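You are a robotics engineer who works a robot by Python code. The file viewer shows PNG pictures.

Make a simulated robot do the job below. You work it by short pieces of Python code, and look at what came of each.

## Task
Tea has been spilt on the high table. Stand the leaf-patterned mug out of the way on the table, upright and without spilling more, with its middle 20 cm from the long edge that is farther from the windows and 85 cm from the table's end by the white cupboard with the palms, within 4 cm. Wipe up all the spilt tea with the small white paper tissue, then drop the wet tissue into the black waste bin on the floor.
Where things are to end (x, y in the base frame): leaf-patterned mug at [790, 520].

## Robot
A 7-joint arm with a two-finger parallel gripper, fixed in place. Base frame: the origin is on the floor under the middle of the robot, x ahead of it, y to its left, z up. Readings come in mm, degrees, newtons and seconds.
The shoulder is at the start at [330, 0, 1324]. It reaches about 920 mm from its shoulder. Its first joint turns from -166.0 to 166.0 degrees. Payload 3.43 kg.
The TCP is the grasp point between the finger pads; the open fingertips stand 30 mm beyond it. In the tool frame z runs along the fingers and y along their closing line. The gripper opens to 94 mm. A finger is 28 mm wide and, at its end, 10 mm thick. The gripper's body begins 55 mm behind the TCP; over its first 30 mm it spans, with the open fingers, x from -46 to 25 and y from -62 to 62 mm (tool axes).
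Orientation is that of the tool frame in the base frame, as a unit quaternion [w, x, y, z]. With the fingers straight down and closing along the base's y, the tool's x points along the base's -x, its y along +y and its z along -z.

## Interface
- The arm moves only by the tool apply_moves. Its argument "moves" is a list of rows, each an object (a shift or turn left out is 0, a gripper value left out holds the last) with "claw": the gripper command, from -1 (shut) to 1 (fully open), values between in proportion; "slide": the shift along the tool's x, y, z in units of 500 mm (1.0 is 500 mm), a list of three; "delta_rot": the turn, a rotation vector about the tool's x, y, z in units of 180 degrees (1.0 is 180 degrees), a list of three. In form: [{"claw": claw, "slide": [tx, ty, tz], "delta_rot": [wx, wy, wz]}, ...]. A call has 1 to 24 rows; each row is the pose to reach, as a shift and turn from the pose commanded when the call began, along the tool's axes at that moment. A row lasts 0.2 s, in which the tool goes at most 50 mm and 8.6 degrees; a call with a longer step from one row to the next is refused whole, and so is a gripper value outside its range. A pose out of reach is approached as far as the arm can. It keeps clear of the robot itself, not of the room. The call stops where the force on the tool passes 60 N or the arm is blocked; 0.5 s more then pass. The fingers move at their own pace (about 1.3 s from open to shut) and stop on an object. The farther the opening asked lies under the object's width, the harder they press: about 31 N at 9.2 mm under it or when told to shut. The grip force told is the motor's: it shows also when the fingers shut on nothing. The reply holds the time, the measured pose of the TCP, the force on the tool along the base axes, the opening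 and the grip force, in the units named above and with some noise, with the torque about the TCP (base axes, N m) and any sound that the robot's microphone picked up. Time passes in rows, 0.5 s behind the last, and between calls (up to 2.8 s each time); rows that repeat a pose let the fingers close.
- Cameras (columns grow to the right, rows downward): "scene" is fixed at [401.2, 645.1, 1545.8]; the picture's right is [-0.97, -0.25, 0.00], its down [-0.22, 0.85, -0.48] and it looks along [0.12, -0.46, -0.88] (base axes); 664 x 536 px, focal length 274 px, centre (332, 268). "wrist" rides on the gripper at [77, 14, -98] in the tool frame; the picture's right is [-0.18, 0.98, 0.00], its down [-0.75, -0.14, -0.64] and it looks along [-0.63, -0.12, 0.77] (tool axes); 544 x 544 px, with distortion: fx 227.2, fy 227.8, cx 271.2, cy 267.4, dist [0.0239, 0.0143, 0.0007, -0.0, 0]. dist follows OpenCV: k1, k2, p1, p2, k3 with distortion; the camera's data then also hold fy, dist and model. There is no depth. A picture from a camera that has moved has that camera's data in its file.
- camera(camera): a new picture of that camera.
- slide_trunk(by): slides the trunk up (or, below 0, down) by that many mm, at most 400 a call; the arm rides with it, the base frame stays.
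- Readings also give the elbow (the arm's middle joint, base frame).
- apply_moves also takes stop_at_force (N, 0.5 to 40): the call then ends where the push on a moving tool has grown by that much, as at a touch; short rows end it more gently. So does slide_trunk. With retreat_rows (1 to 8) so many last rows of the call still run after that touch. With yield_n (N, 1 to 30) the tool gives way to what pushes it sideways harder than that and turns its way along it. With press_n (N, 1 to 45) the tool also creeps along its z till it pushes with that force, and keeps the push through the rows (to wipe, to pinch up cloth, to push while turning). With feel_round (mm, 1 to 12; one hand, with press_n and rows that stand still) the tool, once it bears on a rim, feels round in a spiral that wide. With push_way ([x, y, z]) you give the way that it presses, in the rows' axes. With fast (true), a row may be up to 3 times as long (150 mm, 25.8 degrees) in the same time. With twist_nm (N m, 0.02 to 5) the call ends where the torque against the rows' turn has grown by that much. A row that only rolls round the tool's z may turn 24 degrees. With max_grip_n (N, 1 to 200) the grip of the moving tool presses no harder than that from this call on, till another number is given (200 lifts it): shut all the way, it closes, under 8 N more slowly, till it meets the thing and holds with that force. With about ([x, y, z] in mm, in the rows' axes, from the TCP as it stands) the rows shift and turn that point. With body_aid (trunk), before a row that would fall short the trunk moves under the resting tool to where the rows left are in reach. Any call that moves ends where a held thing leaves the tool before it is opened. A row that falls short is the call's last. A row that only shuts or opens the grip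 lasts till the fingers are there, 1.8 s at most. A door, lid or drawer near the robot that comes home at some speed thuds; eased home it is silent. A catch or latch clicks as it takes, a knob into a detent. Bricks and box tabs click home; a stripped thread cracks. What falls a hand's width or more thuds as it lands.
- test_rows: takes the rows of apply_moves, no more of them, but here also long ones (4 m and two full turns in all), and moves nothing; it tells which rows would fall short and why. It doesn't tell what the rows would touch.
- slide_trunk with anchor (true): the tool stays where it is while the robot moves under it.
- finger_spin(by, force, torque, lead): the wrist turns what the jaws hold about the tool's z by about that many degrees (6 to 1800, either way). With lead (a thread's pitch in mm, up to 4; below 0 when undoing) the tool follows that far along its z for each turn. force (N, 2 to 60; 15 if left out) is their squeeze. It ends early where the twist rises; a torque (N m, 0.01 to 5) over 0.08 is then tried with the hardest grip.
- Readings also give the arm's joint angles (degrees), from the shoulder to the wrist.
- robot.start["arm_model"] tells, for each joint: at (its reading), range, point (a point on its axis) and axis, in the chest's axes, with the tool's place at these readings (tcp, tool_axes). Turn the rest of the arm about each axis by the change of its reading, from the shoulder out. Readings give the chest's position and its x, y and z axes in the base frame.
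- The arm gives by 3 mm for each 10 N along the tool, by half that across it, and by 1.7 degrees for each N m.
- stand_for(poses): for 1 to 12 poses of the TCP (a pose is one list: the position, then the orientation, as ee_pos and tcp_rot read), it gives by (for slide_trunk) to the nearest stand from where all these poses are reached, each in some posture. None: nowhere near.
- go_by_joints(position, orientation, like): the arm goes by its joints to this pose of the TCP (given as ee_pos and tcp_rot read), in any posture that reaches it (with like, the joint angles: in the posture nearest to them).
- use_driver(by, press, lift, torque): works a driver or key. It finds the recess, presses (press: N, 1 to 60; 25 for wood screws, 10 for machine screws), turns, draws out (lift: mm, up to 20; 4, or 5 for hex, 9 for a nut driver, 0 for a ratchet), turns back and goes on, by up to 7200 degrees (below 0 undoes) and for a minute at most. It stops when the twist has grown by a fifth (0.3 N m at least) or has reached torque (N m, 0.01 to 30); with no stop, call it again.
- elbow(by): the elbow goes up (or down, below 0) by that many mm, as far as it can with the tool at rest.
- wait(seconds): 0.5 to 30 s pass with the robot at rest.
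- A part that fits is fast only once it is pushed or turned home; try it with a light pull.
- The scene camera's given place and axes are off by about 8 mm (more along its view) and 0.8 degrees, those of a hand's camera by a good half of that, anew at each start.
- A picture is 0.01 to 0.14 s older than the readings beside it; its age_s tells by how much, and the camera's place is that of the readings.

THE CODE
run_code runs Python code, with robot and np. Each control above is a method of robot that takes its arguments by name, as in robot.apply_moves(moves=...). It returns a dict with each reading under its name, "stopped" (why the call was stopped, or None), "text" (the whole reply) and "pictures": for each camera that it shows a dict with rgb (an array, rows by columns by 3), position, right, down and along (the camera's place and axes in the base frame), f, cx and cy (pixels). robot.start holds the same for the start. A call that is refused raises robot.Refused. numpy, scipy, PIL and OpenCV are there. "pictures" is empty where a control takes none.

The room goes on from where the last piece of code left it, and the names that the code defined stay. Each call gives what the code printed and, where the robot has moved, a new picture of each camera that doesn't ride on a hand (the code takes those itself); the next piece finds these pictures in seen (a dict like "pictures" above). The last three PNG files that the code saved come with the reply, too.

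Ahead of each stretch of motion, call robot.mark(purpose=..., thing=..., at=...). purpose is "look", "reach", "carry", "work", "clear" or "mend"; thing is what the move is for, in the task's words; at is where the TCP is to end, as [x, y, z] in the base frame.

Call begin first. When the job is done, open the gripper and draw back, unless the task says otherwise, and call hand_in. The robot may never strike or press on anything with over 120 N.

Request:
begin()

```text
The code runs in /workdir/runs/start0.
clock: 0.0
ee_pos: [292.0, 586.9, 1269.0]
tcp_rot: [0.0, 0.0, 1.0, 0.0]
wrist_force: [0.1, 0.3, -0.3]
torque: [-0.02, -0.05, 0.0]
grip_width: 94.2
finger_force: 0.0
joint angles: [-127.6, 96.5, 73.8, 62.0, -88.2, -107.4, 65.0]
elbow: [133.6, 312.0, 1376.4]
trunk travel left (down, up): [-519.0, 91.0]
chest position: [329.8, 0.8, 1322.7]
chest axes: [[1.0, -0.0002, 0.0], [0.0002, 1.0, -0.0002], [0.0, 0.0002, 1.0]]
at 0 s; pictures: scene
```

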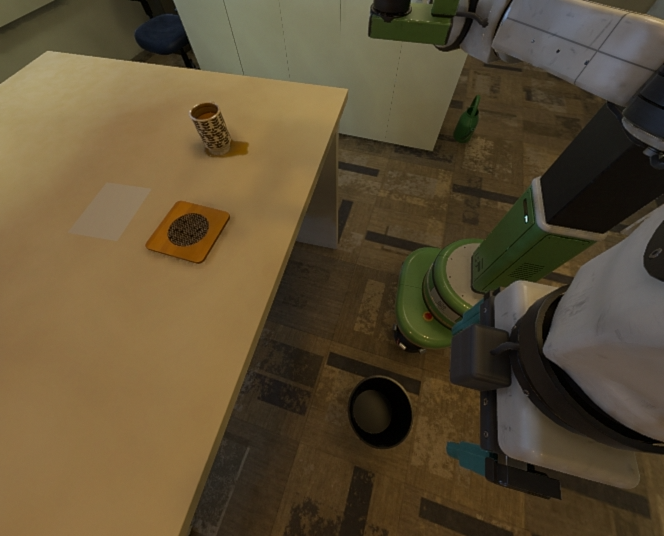

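```python
import cv2, json
from PIL import Image
print(robot.start.keys())
print(robot.start['arm_model'])
s=robot.camera(camera='scene'); w=robot.camera(camera='wrist')
print(s['text']); print(w['text'])
S0=s['pictures']['scene']; W0=w['pictures']['wrist']
print({k:v for k,v in S0.items() if k!='rgb'}); print({k:v for k,v in W0.items() if k!='rgb'})
Image.fromarray(S0['rgb']).resize((1328,1072),Image.LANCZOS).save('s0.png')
Image.fromarray(W0['rgb']).resize((1088,1088),Image.LANCZOS).save('w0.png')
Image.fromarray(S0['rgb'][80:280,50:290]).resize((1200,1000),Image.LANCZOS).save('s0c.png')
```

```text
dict_keys(['stopped', 'text', 'clock', 'ee_pos', 'tcp_rot', 'wrist_force', 'torque', 'grip_width', 'finger_force', 'joint angles', 'elbow', 'trunk travel left (down, up)', 'chest position', 'chest axes', 'pictures', 'arm_model'])
{'at': [-127.61, 96.55, 73.78, 61.95, -88.23, -107.35, 65.02], 'range': [[-164.0, 164.0], [-66.0, 124.0], [-147.0, 147.0], [2.0, 147.0], [-164.0, 164.0], [-115.0, 115.0], [-172.0, 172.0]], 'point': [[-0.1, -0.3, 100.2], [-0.1, -0.2, 0.2], [-67.5, 87.3, 12.9], [-195.7, 312.8, 53.0], [-187.1, 420.0, 83.3], [-38.3, 586.2, 150.2], [-38.3, 586.2, 80.2]], 'axis': [[0.0, 0.0002, -1.0], [0.7921, 0.6103, 0.0001], [-0.6064, 0.7869, 0.1142], [0.1545, 0.2575, -0.9539], [0.4033, 0.8649, 0.2988], [0.9063, -0.4227, 0.0004], [0.0006, 0.0003, -1.0]], 'slides': [False, False, False, False, False, False, False], 'tcp': [-38.2, 586.2, -54.8], 'tool_axes': [[-1.0, 0.0004, -0.0006], [0.0004, 1.0, 0.0003], [0.0006, 0.0003, -1.0]]}
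taken
taken
{'position': array([ 401.2,  645.1, 1545.8]), 'right': array([-0.9682, -0.2503,  0.    ]), 'down': array([-0.2202,  0.8517, -0.4756]), 'along': array([ 0.1191, -0.4605, -0.8797]), 'f': 274.4, 'cx': 332.0, 'cy': 268.0, 'age_s': 0.128}
{'position': array([ 214.6,  599.6, 1366.7]), 'right': array([0.184 , 0.9829, 0.001 ]), 'down': array([ 0.7532, -0.1416,  0.6424]), 'along': array([ 0.6315, -0.1175, -0.7664]), 'f': 227.2, 'cx': 271.2, 'cy': 267.4, 'fy': 227.8, 'dist': array([ 0.0239,  0.0143,  0.0007, -0.    ,  0.    ]), 'model': 'radial', 'age_s': 0.107}
at 0 s; pictures: s0.png, w0.png, s0c.png
```

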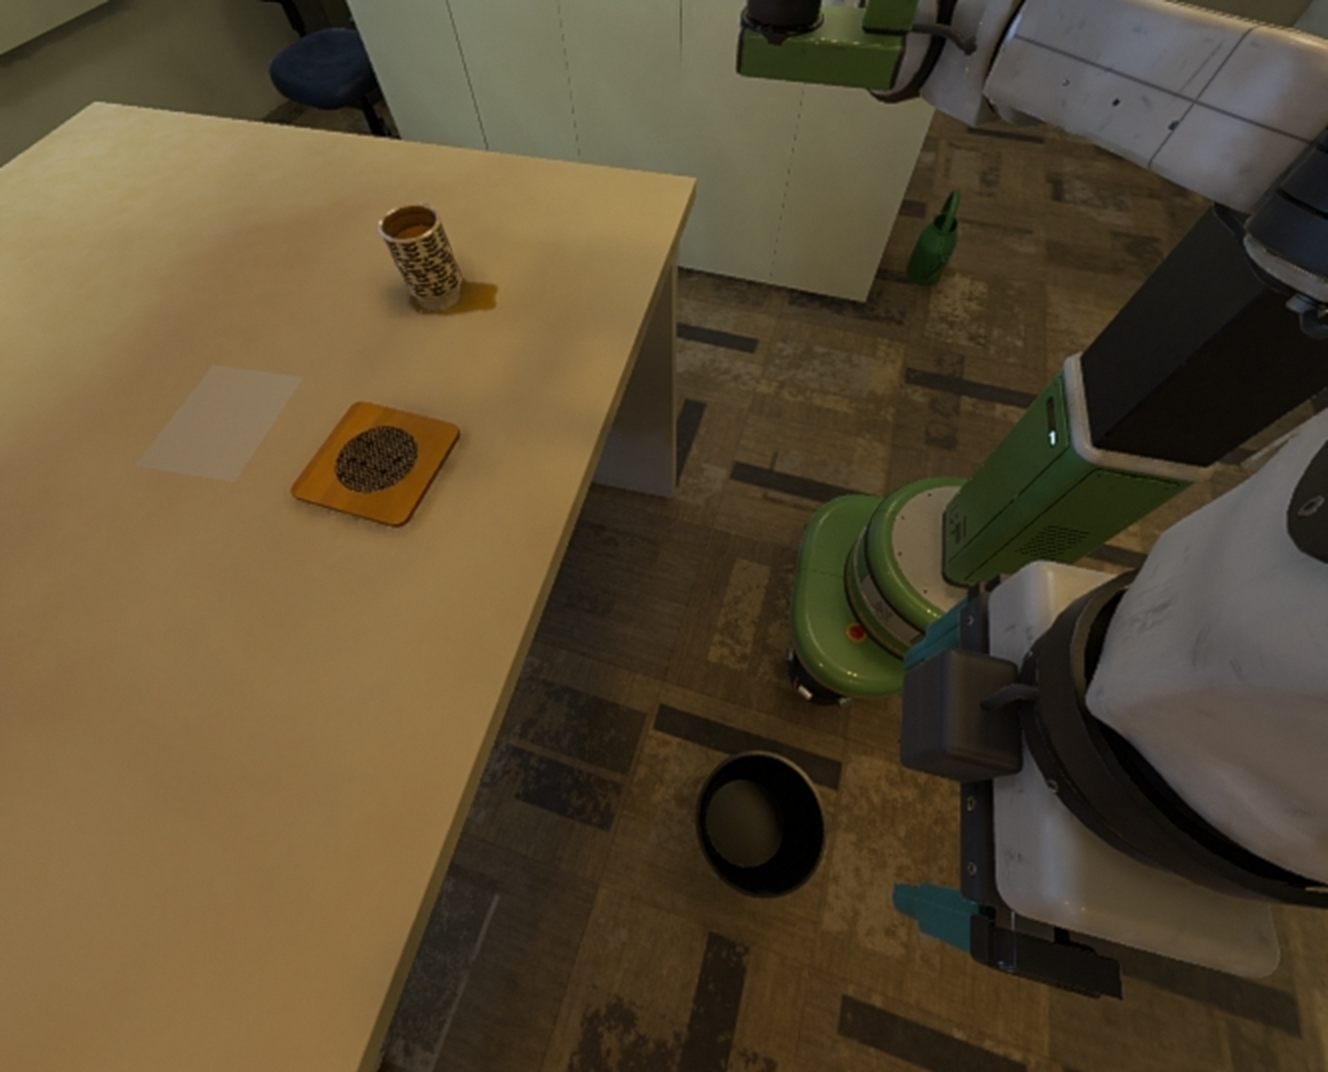

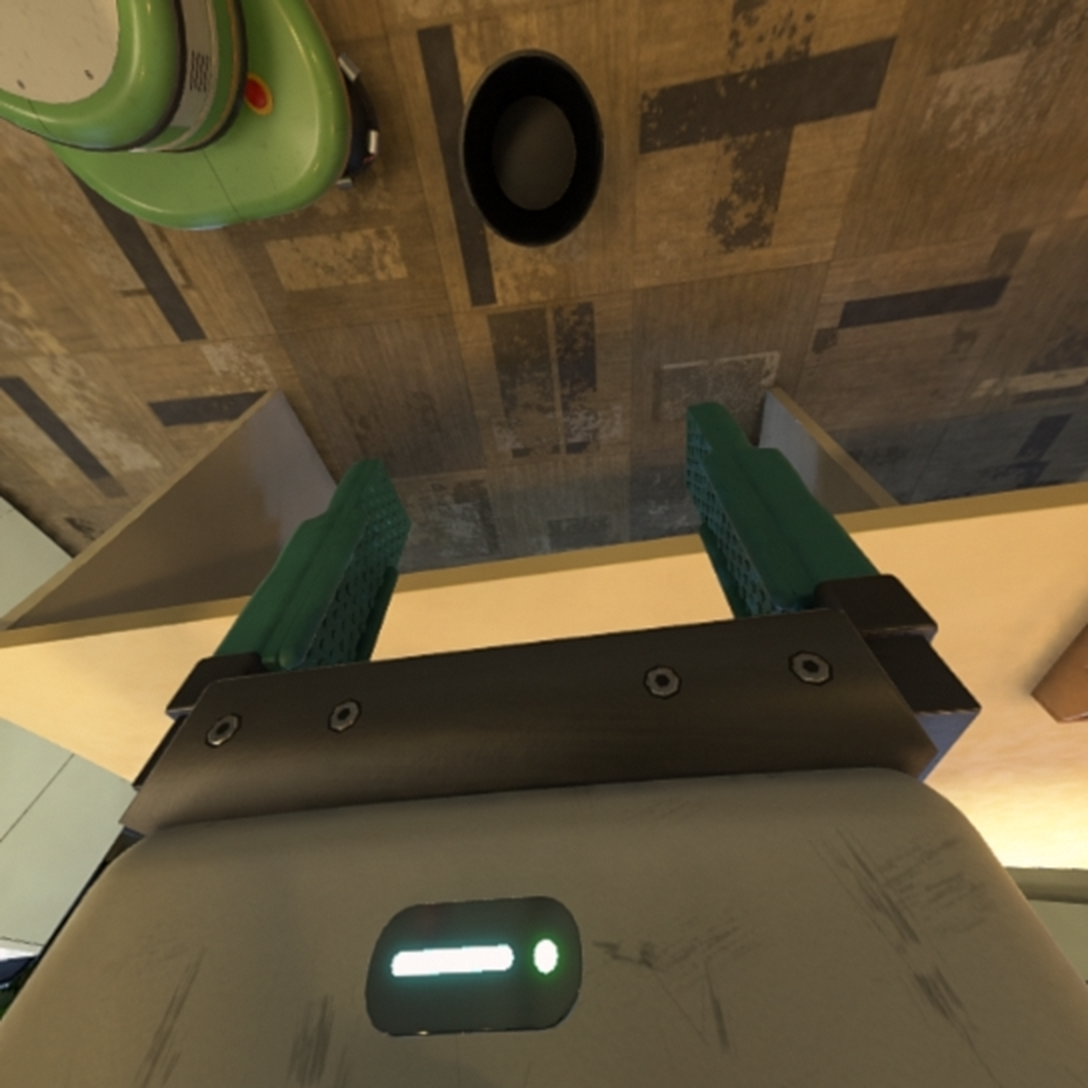

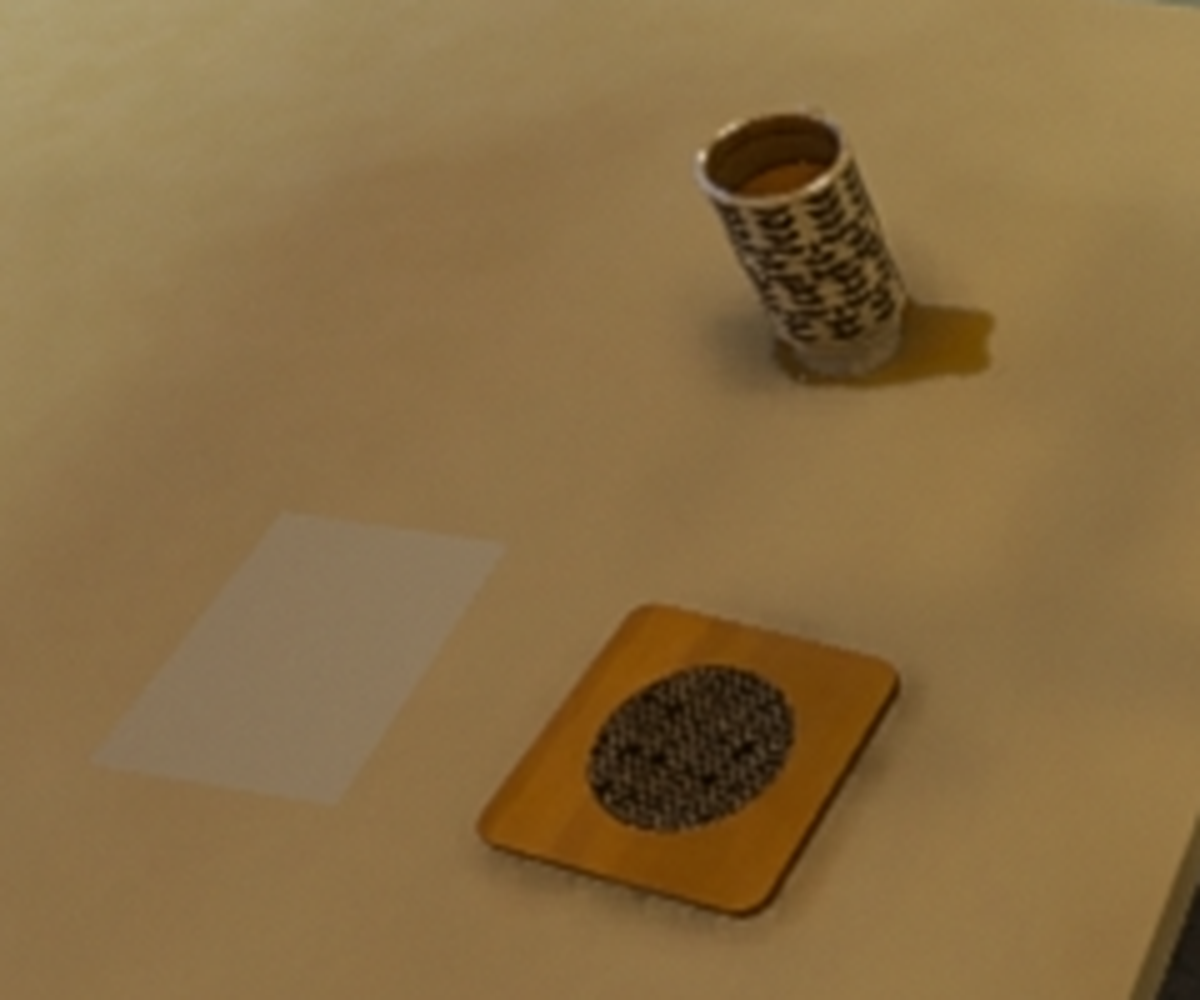

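```python
from scipy.spatial.transform import Rotation as Rot, Slerp
def ray(P,u,v):
    fx=P['f']; fy=P.get('fy',fx)
    if 'dist' in P and P['dist'] is not None:
        K=np.array([[fx,0,P['cx']],[0,fy,P['cy']],[0,0,1]])
        x,y=cv2.undistortPoints(np.array([[[u,v]]],float),K,np.array(P['dist'],float))[0,0]
    else:
        x=(u-P['cx'])/fx; y=(v-P['cy'])/fy
    d=x*np.array(P['right'])+y*np.array(P['down'])+np.array(P['along'])
    return np.array(P['position'],float), d/np.linalg.norm(d)
def onz(P,u,v,z):
    o,d=ray(P,u,v); return o+d*(z-o[2])/d[2]
def onx(P,u,v,x):
    o,d=ray(P,u,v); return o+d*(x-o[0])/d[0]
def proj(P,X):
    X=np.atleast_2d(np.array(X,float))-np.array(P['position'])
    c=np.stack([X@np.array(P['right']),X@np.array(P['down']),X@np.array(P['along'])],1)
    fx=P['f']; fy=P.get('fy',fx)
    K=np.array([[fx,0,P['cx']],[0,fy,P['cy']],[0,0,1]])
    dist=np.array(P['dist'],float) if 'dist' in P else np.zeros(5)
    return cv2.projectPoints(c,np.zeros(3),np.zeros(3),K,dist)[0][:,0]
def tri(rs):
    A=np.zeros((3,3));b=np.zeros(3)
    for o,d in rs:
        M=np.eye(3)-np.outer(d,d);A+=M;b+=M@o
    X=np.linalg.solve(A,b)
    return X,[np.linalg.norm(np.cross(X-o,d)) for o,d in rs]
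np.set_printoptions(precision=1,suppress=True)
for uv in [(696,179),(360,1068),(560,530)]:
    print('edge',onx(S0,uv[0]/2,uv[1]/2,590))
for uv in [(400,592),(690,553),(1080,503),(5,645)]:
    print('edge w',onx(W0,uv[0]/2,uv[1]/2,590))
print(tri([ray(S0,676/2,497/2),ray(W0,277/2,390/2)]))
print('bin',tri([ray(S0,761/2,823/2),ray(W0,532/2,147/2)]))
print('button',tri([ray(S0,856/2,633/2),ray(W0,256/2,95/2)]))
# average many pictures for low noise
def avg(cam,n=8):
    ps=[robot.camera(camera=cam)['pictures'][cam] for _ in range(n)]
    P=dict(ps[-1]); P['rgb']=np.mean([p['rgb'].astype(float) for p in ps],0).round().astype(np.uint8); return P
def crop(P,x0,y0,x1,y1,k,name,gain=1.0):
    im=np.clip(P['rgb'][y0:y1,x0:x1].astype(float)*gain,0,255).astype(np.uint8)
    Image.fromarray(im).resize(((x1-x0)*k,(y1-y0)*k),Image.BICUBIC).save(name)
SA=avg('scene')
crop(SA,170,85,270,175,12,'mug.png',1.5)
print(robot.camera(camera='scene').keys())
```

```text
edge [ 590.  -298.6 1022.8]
edge [590.  860.3 973.1]
edge [ 590.   383.6 1004.4]
edge w [590.  351.1 981.1]
edge w [590.  701.3 981.2]
edge w [ 590.  1074.4  981.4]
edge w [ 590.  -186.4  976.4]
(array([ 599.9, -263.7,   72.5]), [np.float64(7.115502153078912), np.float64(7.1155021530789995)])
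bin (array([214.9, 580.4, 290.3]), [np.float64(1.3911182157523023), np.float64(1.3911182157525817)])
button (array([ 86.3, 166.5, 366.7]), [np.float64(7.237393056448248), np.float64(7.237393056448236)])
dict_keys(['stopped', 'text', 'taken', 'pictures'])
at 0 s; pictures: mug.png
```

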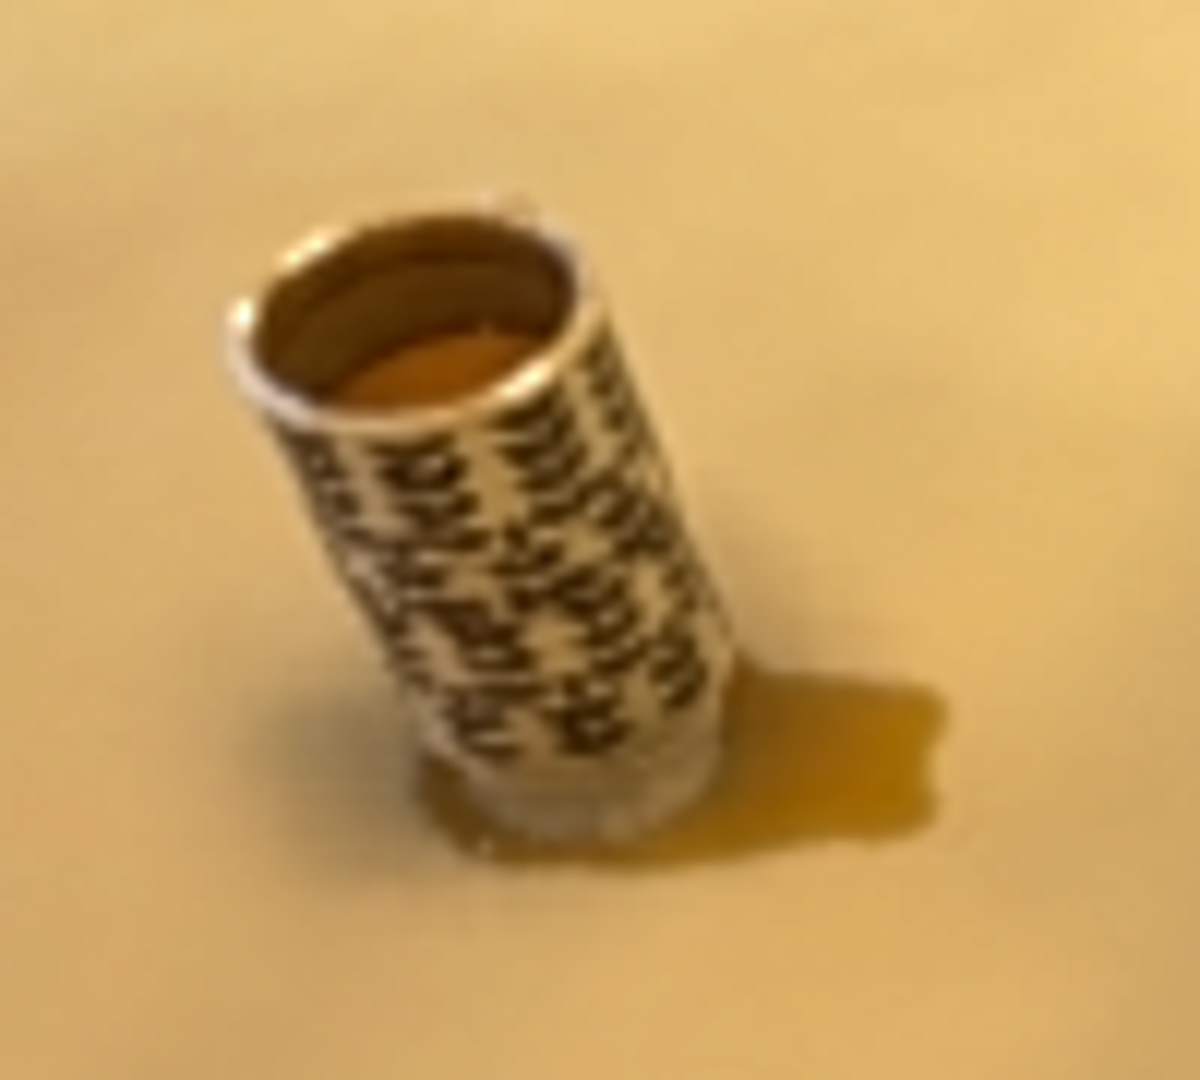

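```python
WA=avg('wrist')
crop(SA,290,70,370,150,12,'a.png',1.5)
crop(SA,150,456,230,536,12,'b.png',1.5)
for z in (980,1000,1020):
    print(z,'corner',onz(SA,347.5,89,z),'farcorner',onz(SA,47.5,50.5,z),'edge',onz(SA,179,535,z))
    print(' mug base',onz(SA,170+590/12-.5,85+760/12-.5,z))
    print(' tissue',[onz(SA,50+u/5-.5,80+v/5-.5,z)[:2] for u,v in [(283,512),(507,543),(337,804),(90,763)]])
    print(' coaster',[onz(SA,50+u/5-.5,80+v/5-.5,z+8)[:2] for u,v in [(640,598),(908,665),(760,922),(470,840)]])
    print(' target px',proj(SA,[790,520,z]))
    print(' w edge',[onz(WA,u/2,v/2,z)[:2] for u,v in [(400,592),(690,553),(1080,503),(5,645),(130,780),(2,718),(1033,693),(1058,721)]])
```

```text
980 corner [ 607.9 -378.5  980. ] farcorner [1861.5 -340.9  980. ] edge [588.6 859.1 980. ]
 mug base [919.8  29.9 980. ]
 tissue [array([1164.4,  241. ]), array([1028.8,  230.4]), array([1013.7,  406.8]), array([1149.5,  416.2])]
 coaster [array([929.1, 253.7]), array([771.2, 260.1]), array([773.8, 418.7]), array([930.3, 412.4])]
 target px [[174.6 303.1]]
 w edge [array([591.1, 350.4]), array([591.1, 701.6]), array([ 591.4, 1076.1]), array([ 586.6, -179.3]), array([ 978.5, -331.2]), array([ 737.7, -337.5]), array([ 962.8, 1192.7]), array([1051.9, 1260.4])]
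1000 corner [ 600.6 -342.3 1000. ] farcorner [1809.9 -306.  1000. ] edge [ 582.   851.6 1000. ]
 mug base [ 901.5   51.6 1000. ]
 tissue [array([1137.4,  255.3]), array([1006.6,  245. ]), array([992. , 415.2]), array([1123.1,  424.3])]
 coaster [array([910.2, 267.8]), array([757.9, 273.9]), array([760.4, 426.8]), array([911.3, 420.7])]
 target px [[169.9 299.7]]
 w edge [array([571.6, 363.3]), array([571.7, 696.3]), array([ 571.9, 1051.5]), array([ 567.3, -139. ]), array([ 939. , -283.1]), array([ 710.6, -289. ]), array([ 924.1, 1162.1]), array([1008.6, 1226.3])]
1020 corner [ 593.3 -306.2 1020. ] farcorner [1758.2 -271.2 1020. ] edge [ 575.4  844.  1020. ]
 mug base [ 883.1   73.3 1020. ]
 tissue [array([1110.4,  269.6]), array([984.5, 259.7]), array([970.4, 423.7]), array([1096.6,  432.4])]
 coaster [array([891.2, 281.8]), array([744.6, 287.7]), array([747.1, 434.9]), array([892.3, 429.1])]
 target px [[164.8 296.1]]
 w edge [array([552.1, 376.2]), array([552.2, 691. ]), array([ 552.4, 1026.9]), array([548.1, -98.7]), array([ 899.5, -234.9]), array([ 683.6, -240.5]), array([ 885.4, 1131.4]), array([ 965.3, 1192.1])]
at 0 s; pictures: a.png, b.png
```

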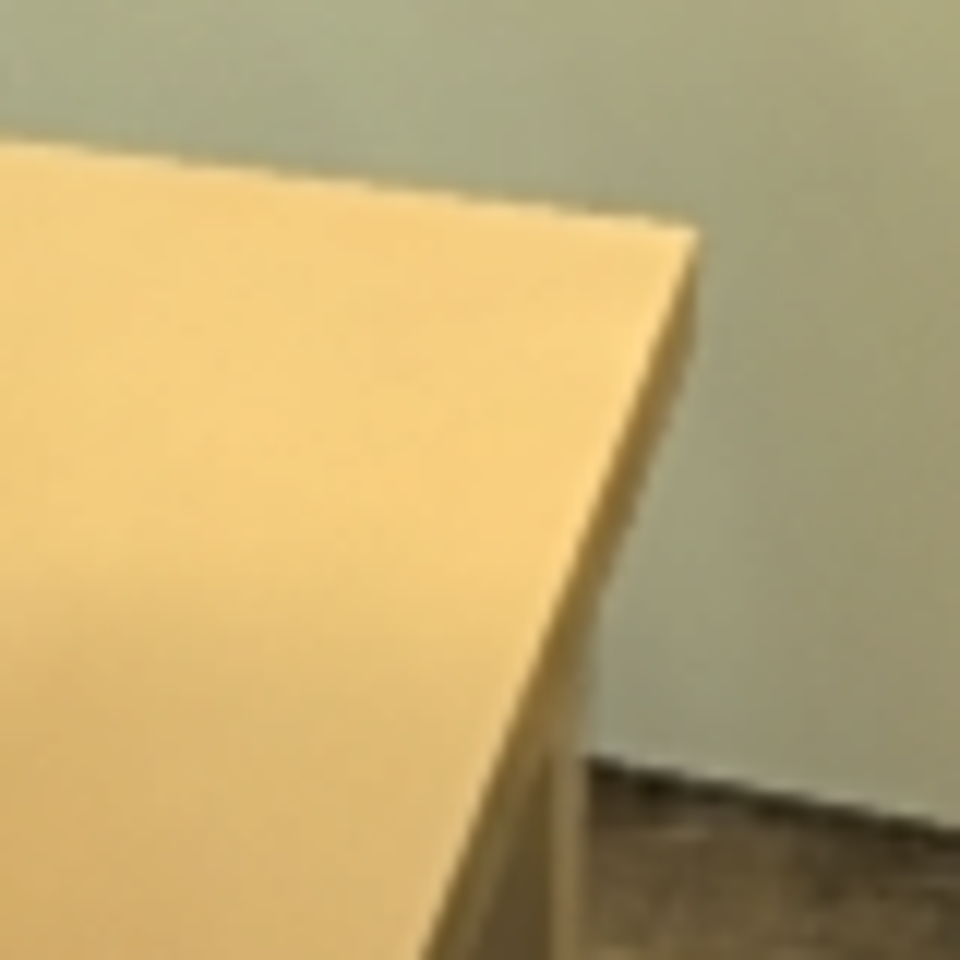

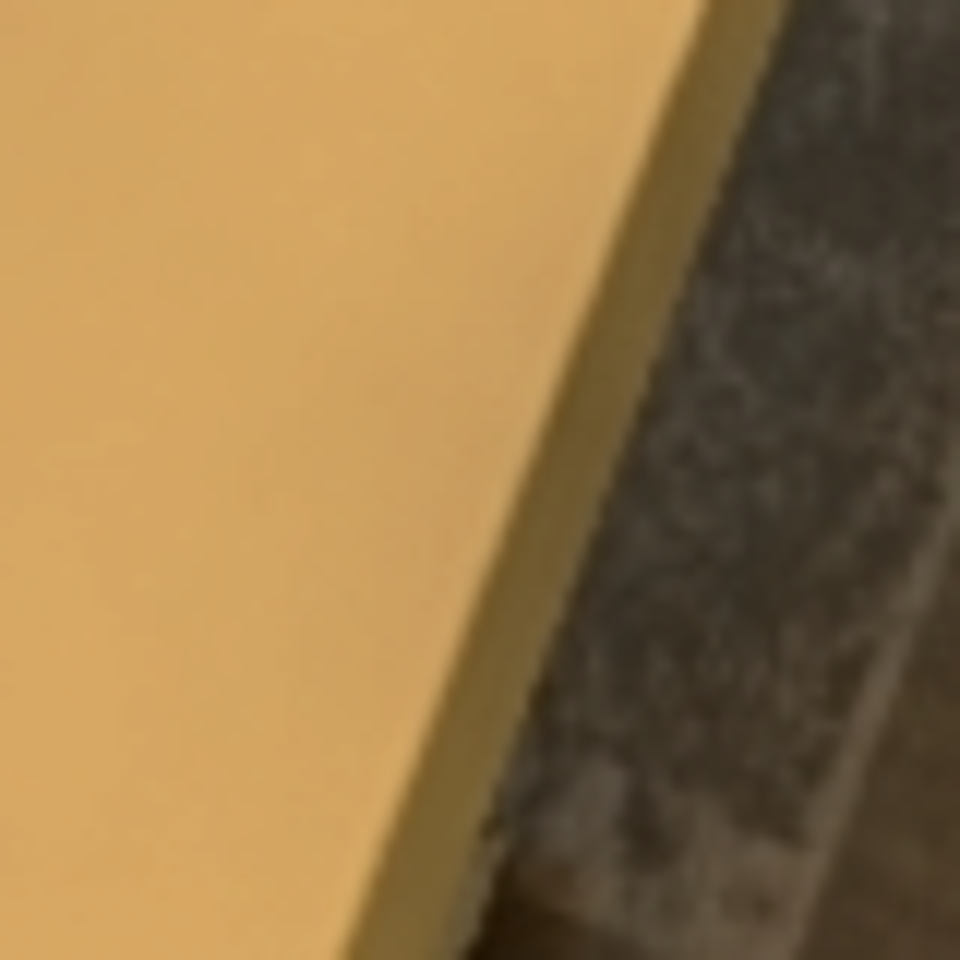

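```python
from scipy.optimize import least_squares
from scipy.ndimage import map_coordinates, gaussian_filter
def edgepts(P,a,b,n,half=3,sign=None):
    g=gaussian_filter(P['rgb'][...,0].astype(float),0.5)
    a=np.array(a,float);b=np.array(b,float);t=(b-a)/np.linalg.norm(b-a);nn=np.array([-t[1],t[0]])
    out=[]
    for s in np.linspace(0,1,n):
        p=a+s*(b-a);ss=np.arange(-half,half+.01,.1)
        v=np.mean([map_coordinates(g,[p[1]+ss*nn[1]+k*t[1],p[0]+ss*nn[0]+k*t[0]],order=3,mode='nearest') for k in (-2,-1,0,1,2)],0)
        d=np.abs(np.gradient(v)); out.append(p+ss[np.argmax(d)]*nn)
    return np.array(out)
e1=edgepts(SA,(345,96),(181,528),14,2.5); e2=edgepts(SA,(55,51.5),(340,88),12); e3=edgepts(SA,(44,53),(4,81),4)
w1=np.vstack([edgepts(WA,(205,295),(340,277),5),edgepts(WA,(440,264),(535,252),4),edgepts(WA,(10,322),(110,307),4)]); w2=edgepts(WA,(4,360),(60,388),4)
def adj(P,x):
    Q=dict(P);R=Rot.from_rotvec(np.radians(x[:3]))
    for k in('right','down','along'):Q[k]=R.apply(np.array(P[k]))
    Q['position']=np.array(P['position'])+x[3:6];return Q
def linres(P,pts,X,dirn):
    o=P['position'];n=np.cross(np.array(X)-o,dirn);n/=np.linalg.norm(n)
    return [ray(P,*p)[1]@n*P['f'] for p in pts]
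def res(x):
    S=adj(SA,x[:6]);W=adj(WA,x[6:12]);z,xe,ye,xf=x[12:16]
    r=linres(S,e1,[xe,0,z],[0,1,0])+linres(S,e2,[0,ye,z],[1,0,0])+linres(S,e3,[xf,0,z],[0,1,0])+linres(W,w1,[xe,0,z],[0,1,0])+linres(W,w2,[0,ye,z],[1,0,0])
    r=list(np.array(r)/0.4)
    r+=list(x[:3]/.5)+list(x[3:6]/6)+list(x[6:9]/.3)+list(x[9:12]/3.5)+[(xe-590)/4,(ye+330)/4]
    r+=list((onz(S,337.7,248.2,0)-onz(W,138.2,194.7,0))[:2]/8)
    r+=list((onz(S,329.5,352,0)-onz(W,236,152.7,0))[:2]/8)
    r+=list((onz(S,420.3,381,0)-onz(W,208.5,14.5,0))[:2]/8)
    return r
o=least_squares(res,np.r_[np.zeros(12),980,590,-330,1800]);print(o.x,o.cost);print(np.array(res(o.x))[-6:])
print(np.sqrt(np.diag(np.linalg.inv(o.jac.T@o.jac))))
SX=o.x[:6];ZT=o.x[12];SC=adj(SA,SX)
tis=np.array([onz(SC,50+u/5-.5,80+v/5-.5,ZT) for u,v in [(283,512),(507,543),(337,804),(90,763)]]);print('tissue',tis,tis.mean(0))
print(' coaster',[onz(SC,50+u/5-.5,80+v/5-.5,ZT+8)[:2] for u,v in [(640,598),(908,665),(760,922),(470,840)]])
f=lambda u,v:(170+u/12-.5,85+v/12-.5)
rim=[f(*p) for p in [(228,335),(260,395),(340,430),(440,428),(540,385),(598,290),(560,222),(450,200),(310,238)]]
bas=[f(*p) for p in [(470,800),(520,835),(590,845),(660,825),(715,770)]]
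def r2(x):
    return [np.linalg.norm(onz(SC,*p,ZT+x[2])[:2]-x[:2])-x[3] for p in rim]+[np.linalg.norm(onz(SC,*p,ZT)[:2]-x[:2])-x[4] for p in bas]
o2=least_squares(r2,[910,50,120,40,35]);print('mug',o2.x,o2.fun)
print('spill',[onz(SC,*f(*p),ZT)[:2] for p in [(420,780),(470,860),(650,872),(930,825),(945,695),(740,660)]])
```

```text
[   0.5   -0.6   -0.6   -1.6   -2.3  -14.3   -0.    -0.1    0.1    0.1
    2.1    4.4  986.   590.6 -331.8 1820.3] 8.954392254406317
[-1.5  1.   0.   1.  -0.2  0.4]
[ 0.2  0.1  0.1  2.9  5.4  4.2  0.2  0.2  0.2  2.9  3.3  3.2  4.6  3.1
  3.9 11.1]
tissue [[1141.9  247.2  986. ]
 [1008.6  239.3  986. ]
 [ 997.3  409.7  986. ]
 [1131.1  416.9  986. ]] [1069.7  328.3  986. ]
 coaster [array([911.2, 263.6]), array([757.7, 272.4]), array([762.7, 424.7]), array([915.3, 416.4])]
mug [897.1  45.  110.2  40.6  33.3] [-1.1 -2.1 -0.1  1.5  0.8 -1.   1.   1.1 -0.   0.9  0.4  1.2  0.4 -2.9]
spill [array([936.3,  65.4]), array([911.5,  88.9]), array([867.1,  82.9]), array([807.3,  52.1]), array([821.8,   6.8]), array([877.4,   6.1])]
at 0 s; pictures: none, as the robot has not moved
```

```python
M=o2.x[:2].copy()
for h in (80,90,100):
    p=onz(SC,*f(505,200),ZT+h); d=p[:2]-M; print(h,p,np.linalg.norm(d),np.degrees(np.arctan2(d[1],d[0])))
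def ori(phi,t):
    p,t=np.radians([phi,t]);z=np.array([np.sin(t)*np.cos(p),np.sin(t)*np.sin(p),-np.cos(t)]);y=np.array([-np.sin(p),np.cos(p),0]);return Rot.from_matrix(np.stack([np.cross(y,z),y,z],1))
def q(R):
    x,y,z,w=R.as_quat();return [float(w),float(x),float(y),float(z)]
def RR(qq): return Rot.from_quat([qq[1],qq[2],qq[3],qq[0]])
cmd={'p':np.array(robot.start['ee_pos'],float),'R':RR(robot.start['tcp_rot']),'g':1.0}
def mkrows(poses,claws=None):
    rows=[]
    for i,(p,R) in enumerate(poses):
        r={'slide':[float(v) for v in cmd['R'].inv().apply(np.array(p)-cmd['p'])/500],'delta_rot':[float(v) for v in (cmd['R'].inv()*R).as_rotvec()/np.pi]}
        if claws is not None: r['claw']=float(claws[i] if np.ndim(claws) else claws)
        rows.append(r)
    return rows
def prof(n,a=0.3):
    t=(np.arange(n)+.5)/n; v=np.minimum(1,np.minimum(t,1-t)/a); v=np.sin(v*np.pi/2)**1.3; return np.cumsum(v)/v.sum()
def path(p1,R1,n,via=(),a=0.3,p0=None,R0=None):
    p0=cmd['p'] if p0 is None else p0; R0=cmd['R'] if R0 is None else R0
    C=np.array([p0,*via,p1],float);k=len(C)-1
    from math import comb
    u=np.linspace(0,1,400);B=sum(comb(k,i)*(u**i*(1-u)**(k-i))[:,None]*C[i] for i in range(k+1))
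    L=np.r_[0,np.cumsum(np.linalg.norm(np.diff(B,axis=0),axis=1))]+u*1e-6;L/=L[-1]
    sl=Slerp([0,1],Rot.concatenate([R0,R1]))
    return [(np.array([np.interp(s,L,B[:,j]) for j in range(3)]),sl(min(s,1))) for s in prof(n,a)]
def steps(poses):
    ps=[(cmd['p'],cmd['R'])]+poses
    return max(np.linalg.norm(a[0]-b[0]) for a,b in zip(ps,ps[1:])),max(np.degrees((a[1].inv()*b[1]).magnitude()) for a,b in zip(ps,ps[1:]))
def run(poses,claws=None,sync=False,**kw):
    global last
    last=robot.apply_moves(moves=mkrows(poses,claws),**kw)
    print(last['text'])
    if last['stopped'] or sync or np.linalg.norm(np.array(last['ee_pos'])-poses[-1][0])>5:
        cmd['p']=np.array(last['ee_pos'],float);cmd['R']=RR(last['tcp_rot']);print('(synced)')
    else: cmd['p']=np.array(poses[-1][0],float);cmd['R']=poses[-1][1]
    return last
for phi,t,phi2 in [(-45,20,0),(-45,25,10),(-60,25,10),(50,20,50)]:
    R=ori(phi,t);G=np.r_[M,ZT+78];pre=G-R.apply([0,0,120])
    print(phi,t,robot.test_rows(moves=mkrows([(pre,R),(G,R),(G+[0,0,60],R),([790,520,ZT+138],ori(phi2,t)),([790,520,ZT+78],ori(phi2,t))]))['text'])
for t in (20,25,30,35,40):
    R=ori(24,t);p=np.array([1070,328,ZT+5])-R.apply([0,0,30]);print(t,robot.stand_for(poses=[[*map(float,p),*q(R)]])['text'])
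```

```text
80 [ 930.4  -42.5 1066. ] 93.64647048363075 -69.14535747488868
90 [ 919.   -27.8 1076. ] 76.02050520185145 -73.22979002618708
100 [ 907.6  -13.1 1086. ] 59.010566487154755 -79.71993811343151
-45 20 every row is in reach
-45 25 every row is in reach
-60 25 every row is in reach
50 20 every row is in reach
20 by: None
25 by: None
30 by: None
35 by: -100.0
40 by: -100.0
at 0 s; pictures: scene
```

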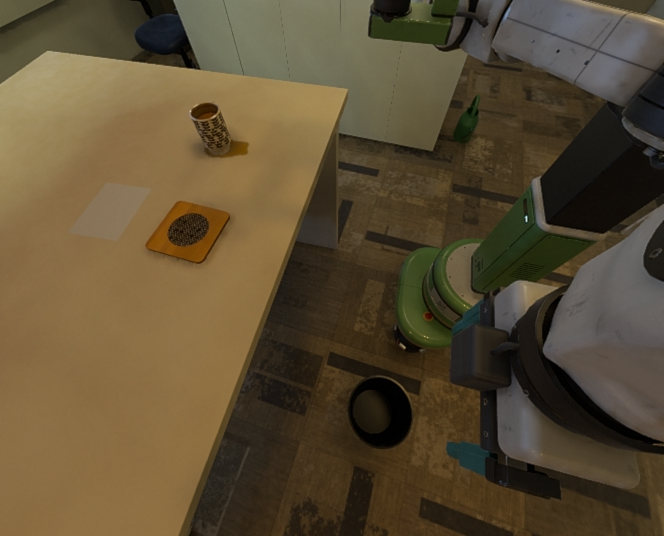

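```python
Rg=ori(-52,22);G=np.r_[M,ZT+78];pre=G-Rg.apply([0,0,115])
P=path(pre,Rg,24,via=[[720,250,1275]],a=0.25)
print(steps(P),robot.test_rows(moves=mkrows(P))['text'])
robot.mark(purpose='reach',thing='leaf-patterned mug',at=[float(v) for v in G])
run(P,1.0)
W1=avg('wrist',4);crop(W1,0,0,544,544,2,'w1.png')
```

```text
(np.float64(41.1118871846813), np.float64(2.95173244283546)) every row is in reach
clock: 5.7
ee_pos: [870.3, 78.4, 1170.8]
tcp_rot: [0.172, 0.431, 0.882, -0.084]
wrist_force: [-0.2, 0.0, -0.4]
torque: [0.0, -0.02, 0.01]
grip_width: 94.2
finger_force: 0.1
joint angles: [-58.6, 77.1, 70.1, 87.7, -85.5, -89.0, 25.9]
elbow: [550.8, 293.5, 1253.4]
joints allow a turn about the tool's z of: [140.0, -200.0]
trunk travel left (down, up): [-519.0, 91.0]
chest position: [330.0, 0.7, 1322.7]
chest axes: [[1.0, -0.0001, -0.0002], [0.0001, 1.0, -0.0001], [0.0002, 0.0001, 1.0]]
at 6 s; pictures: scene, w1.png
```

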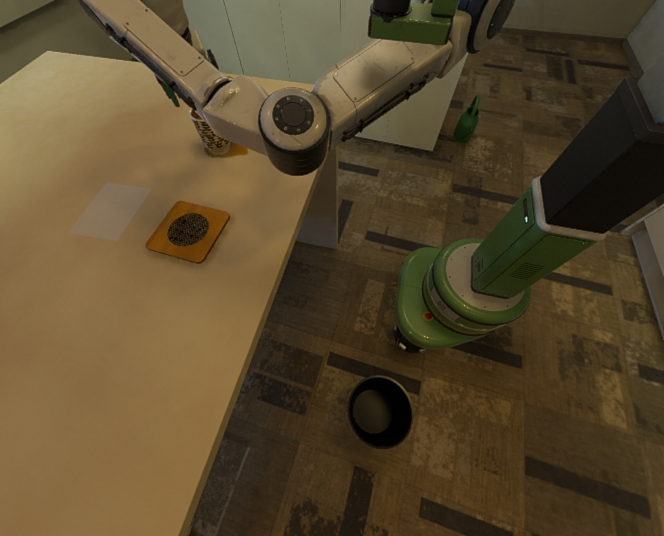

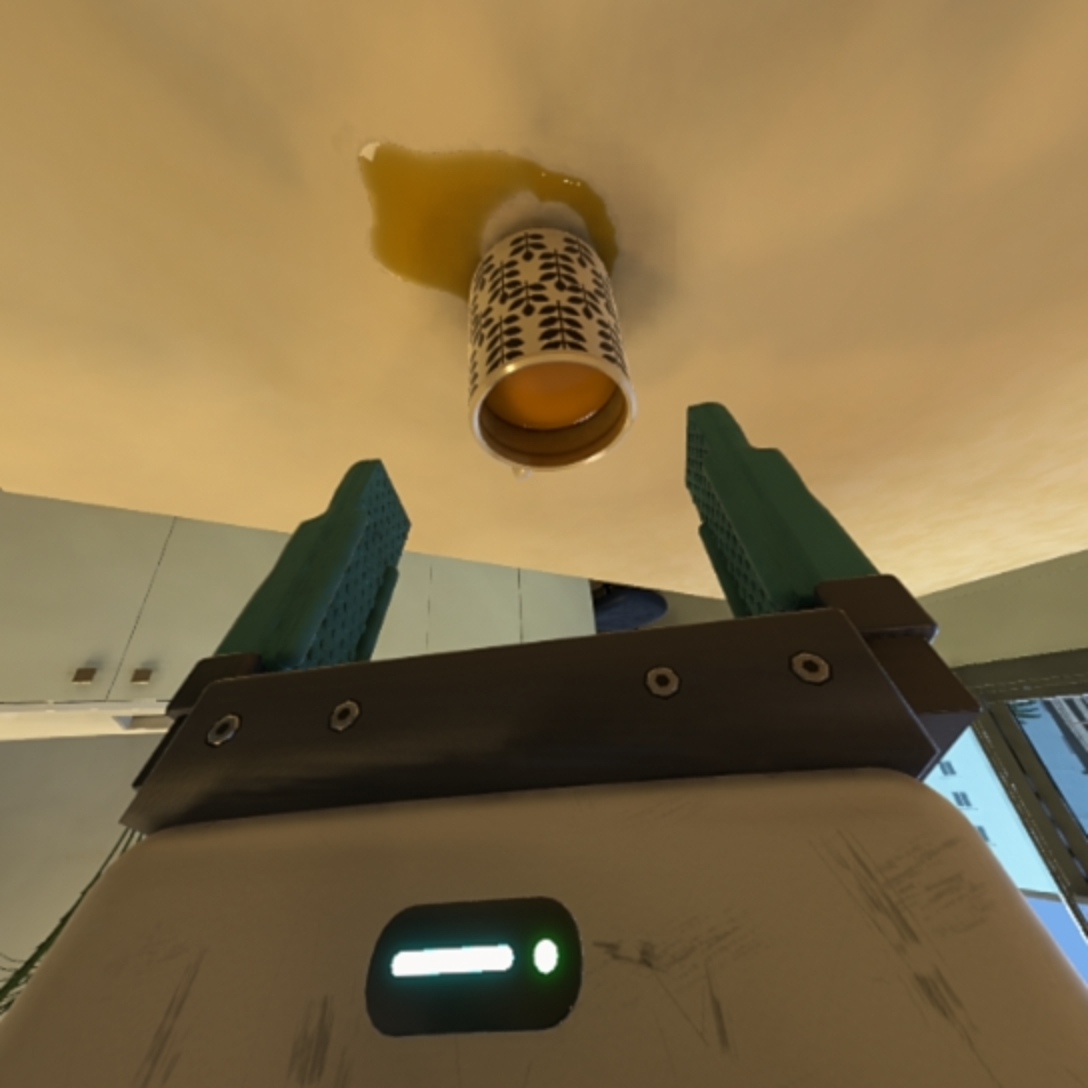

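```python
crop(W1,220,100,340,250,8,'a.png',1.3)
g=lambda u,v:(u/2-.5,v/2-.5)
rimw=[g(*p) for p in [(470,418),(484,381),(520,357),(565,350),(610,362),(636,398),(625,435),(590,461),(545,471),(500,460),(478,440)]]
def r3(x):
    return [np.linalg.norm(onz(SC,*p,x[2])[:2]-x[:2])-x[3] for p in rim]+[np.linalg.norm(onz(W1,*p,x[2])[:2]-x[:2])-x[3] for p in rimw]
o3=least_squares(r3,[897,45,1096,40]);print(o3.x,o3.fun)
for z in (1085,1090,1096,1102):
    oo=least_squares(lambda x:[np.linalg.norm(onz(W1,*p,z)[:2]-x[:2])-x[2] for p in rimw],[897,45,40]);print(z,oo.x,cmd['R'].inv().apply(np.r_[oo.x[:2],z]-cmd['p']))
print('tips',(proj(W1,[cmd['p']+cmd['R'].apply([x,y,30]) for y in(-47,47) for x in (-10,0,10)])+.5)*2)
print('spill',[onz(W1,*g(*p),ZT)[:2] for p in [(360,150),(372,255),(465,298),(500,150),(590,185),(618,255)]])
print('edge',[onz(W1,*g(*p),ZT)[:2] for p in [(5,491),(290,533),(420,554),(720,598)]])
```

```text
[ 895.5   47.5 1096.8   37.6] [ 2.  -0.1  1.1  2.6  2.3  2.   5.3  6.   4.6 -2.9 -1.5 -0.6 -0.4 -0.4
 -1.5 -2.9 -4.  -3.7 -4.  -3.8]
1085 [902.2  38.6  38.2] [-15.4   0.1  98.6]
1090 [899.2  43.2  36.9] [-12.2   0.6  91.9]
1096 [895.6  48.7  35.4] [-8.4  1.1 83.9]
1102 [891.9  54.1  33.8] [-4.6  1.6 75.9]
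tips [[421.5 516.1]
 [411.  492.8]
 [399.5 467.6]
 [695.7 474.1]
 [696.6 447.1]
 [697.7 417.6]]
spill [array([805.5,  56.8]), array([817.1,  14.8]), array([867.4,  13.6]), array([858.6,  84.3]), array([901.3,  91.3]), array([932.4,  71.5])]
edge [array([ 597.1, -310.5]), array([ 793.7, -309.8]), array([ 927.9, -312.5]), array([1416.1, -303.5])]
at 6 s; pictures: a.png
```

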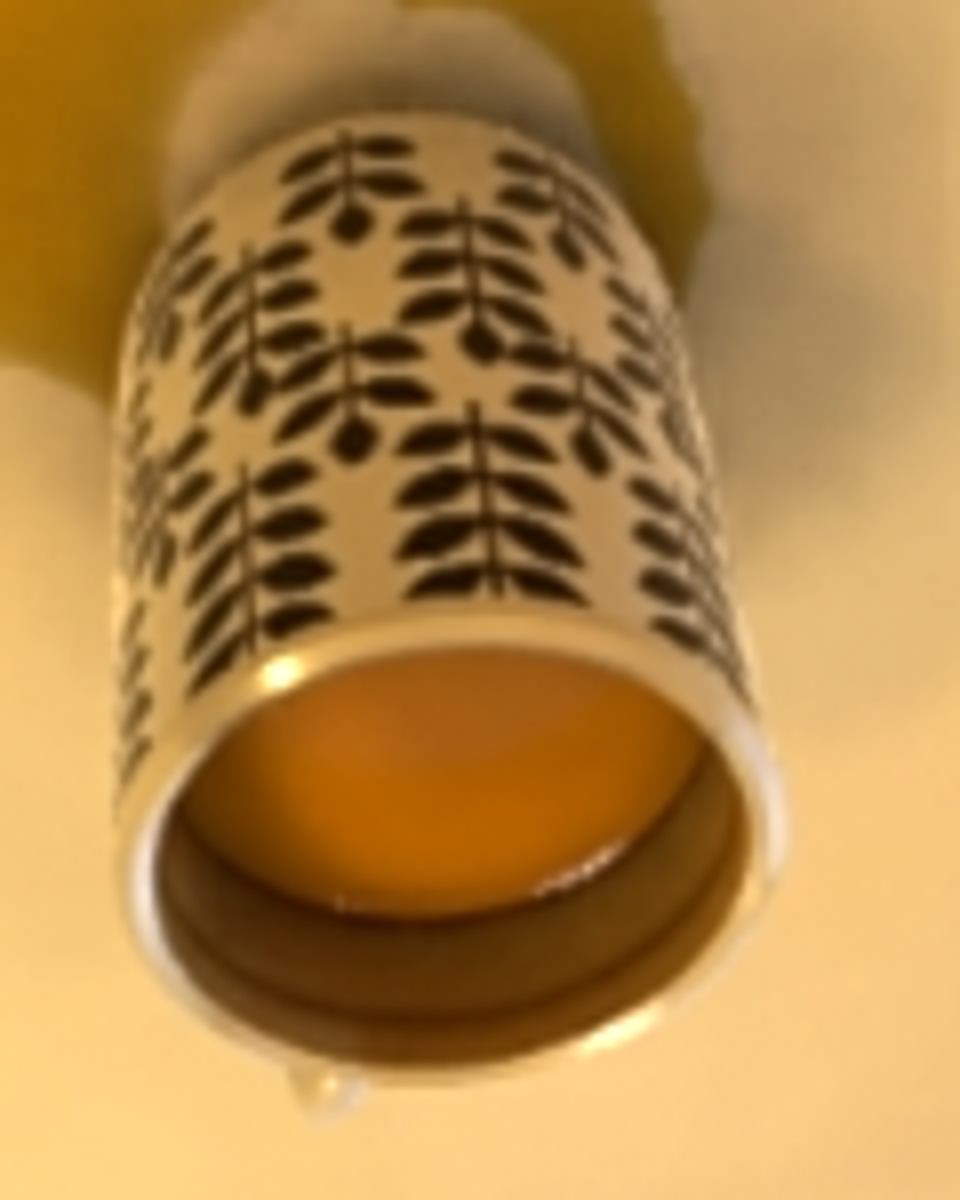

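```python
crop(W1,90,215,230,385,7,'a.png',2.2)
crop(W1,310,190,450,360,7,'b.png',2.2)
print({k:v for k,v in W1.items() if k!='rgb'})
```

```text
{'position': array([ 814. ,  172.2, 1231.3]), 'right': array([0.9, 0.5, 0.1]), 'down': array([ 0.2, -0.4,  0.9]), 'along': array([ 0.4, -0.8, -0.5]), 'f': 227.2, 'cx': 271.2, 'cy': 267.4, 'fy': 227.8, 'dist': array([ 0.,  0.,  0., -0.,  0.]), 'model': 'radial', 'age_s': 0.112}
at 6 s; pictures: a.png, b.png
```

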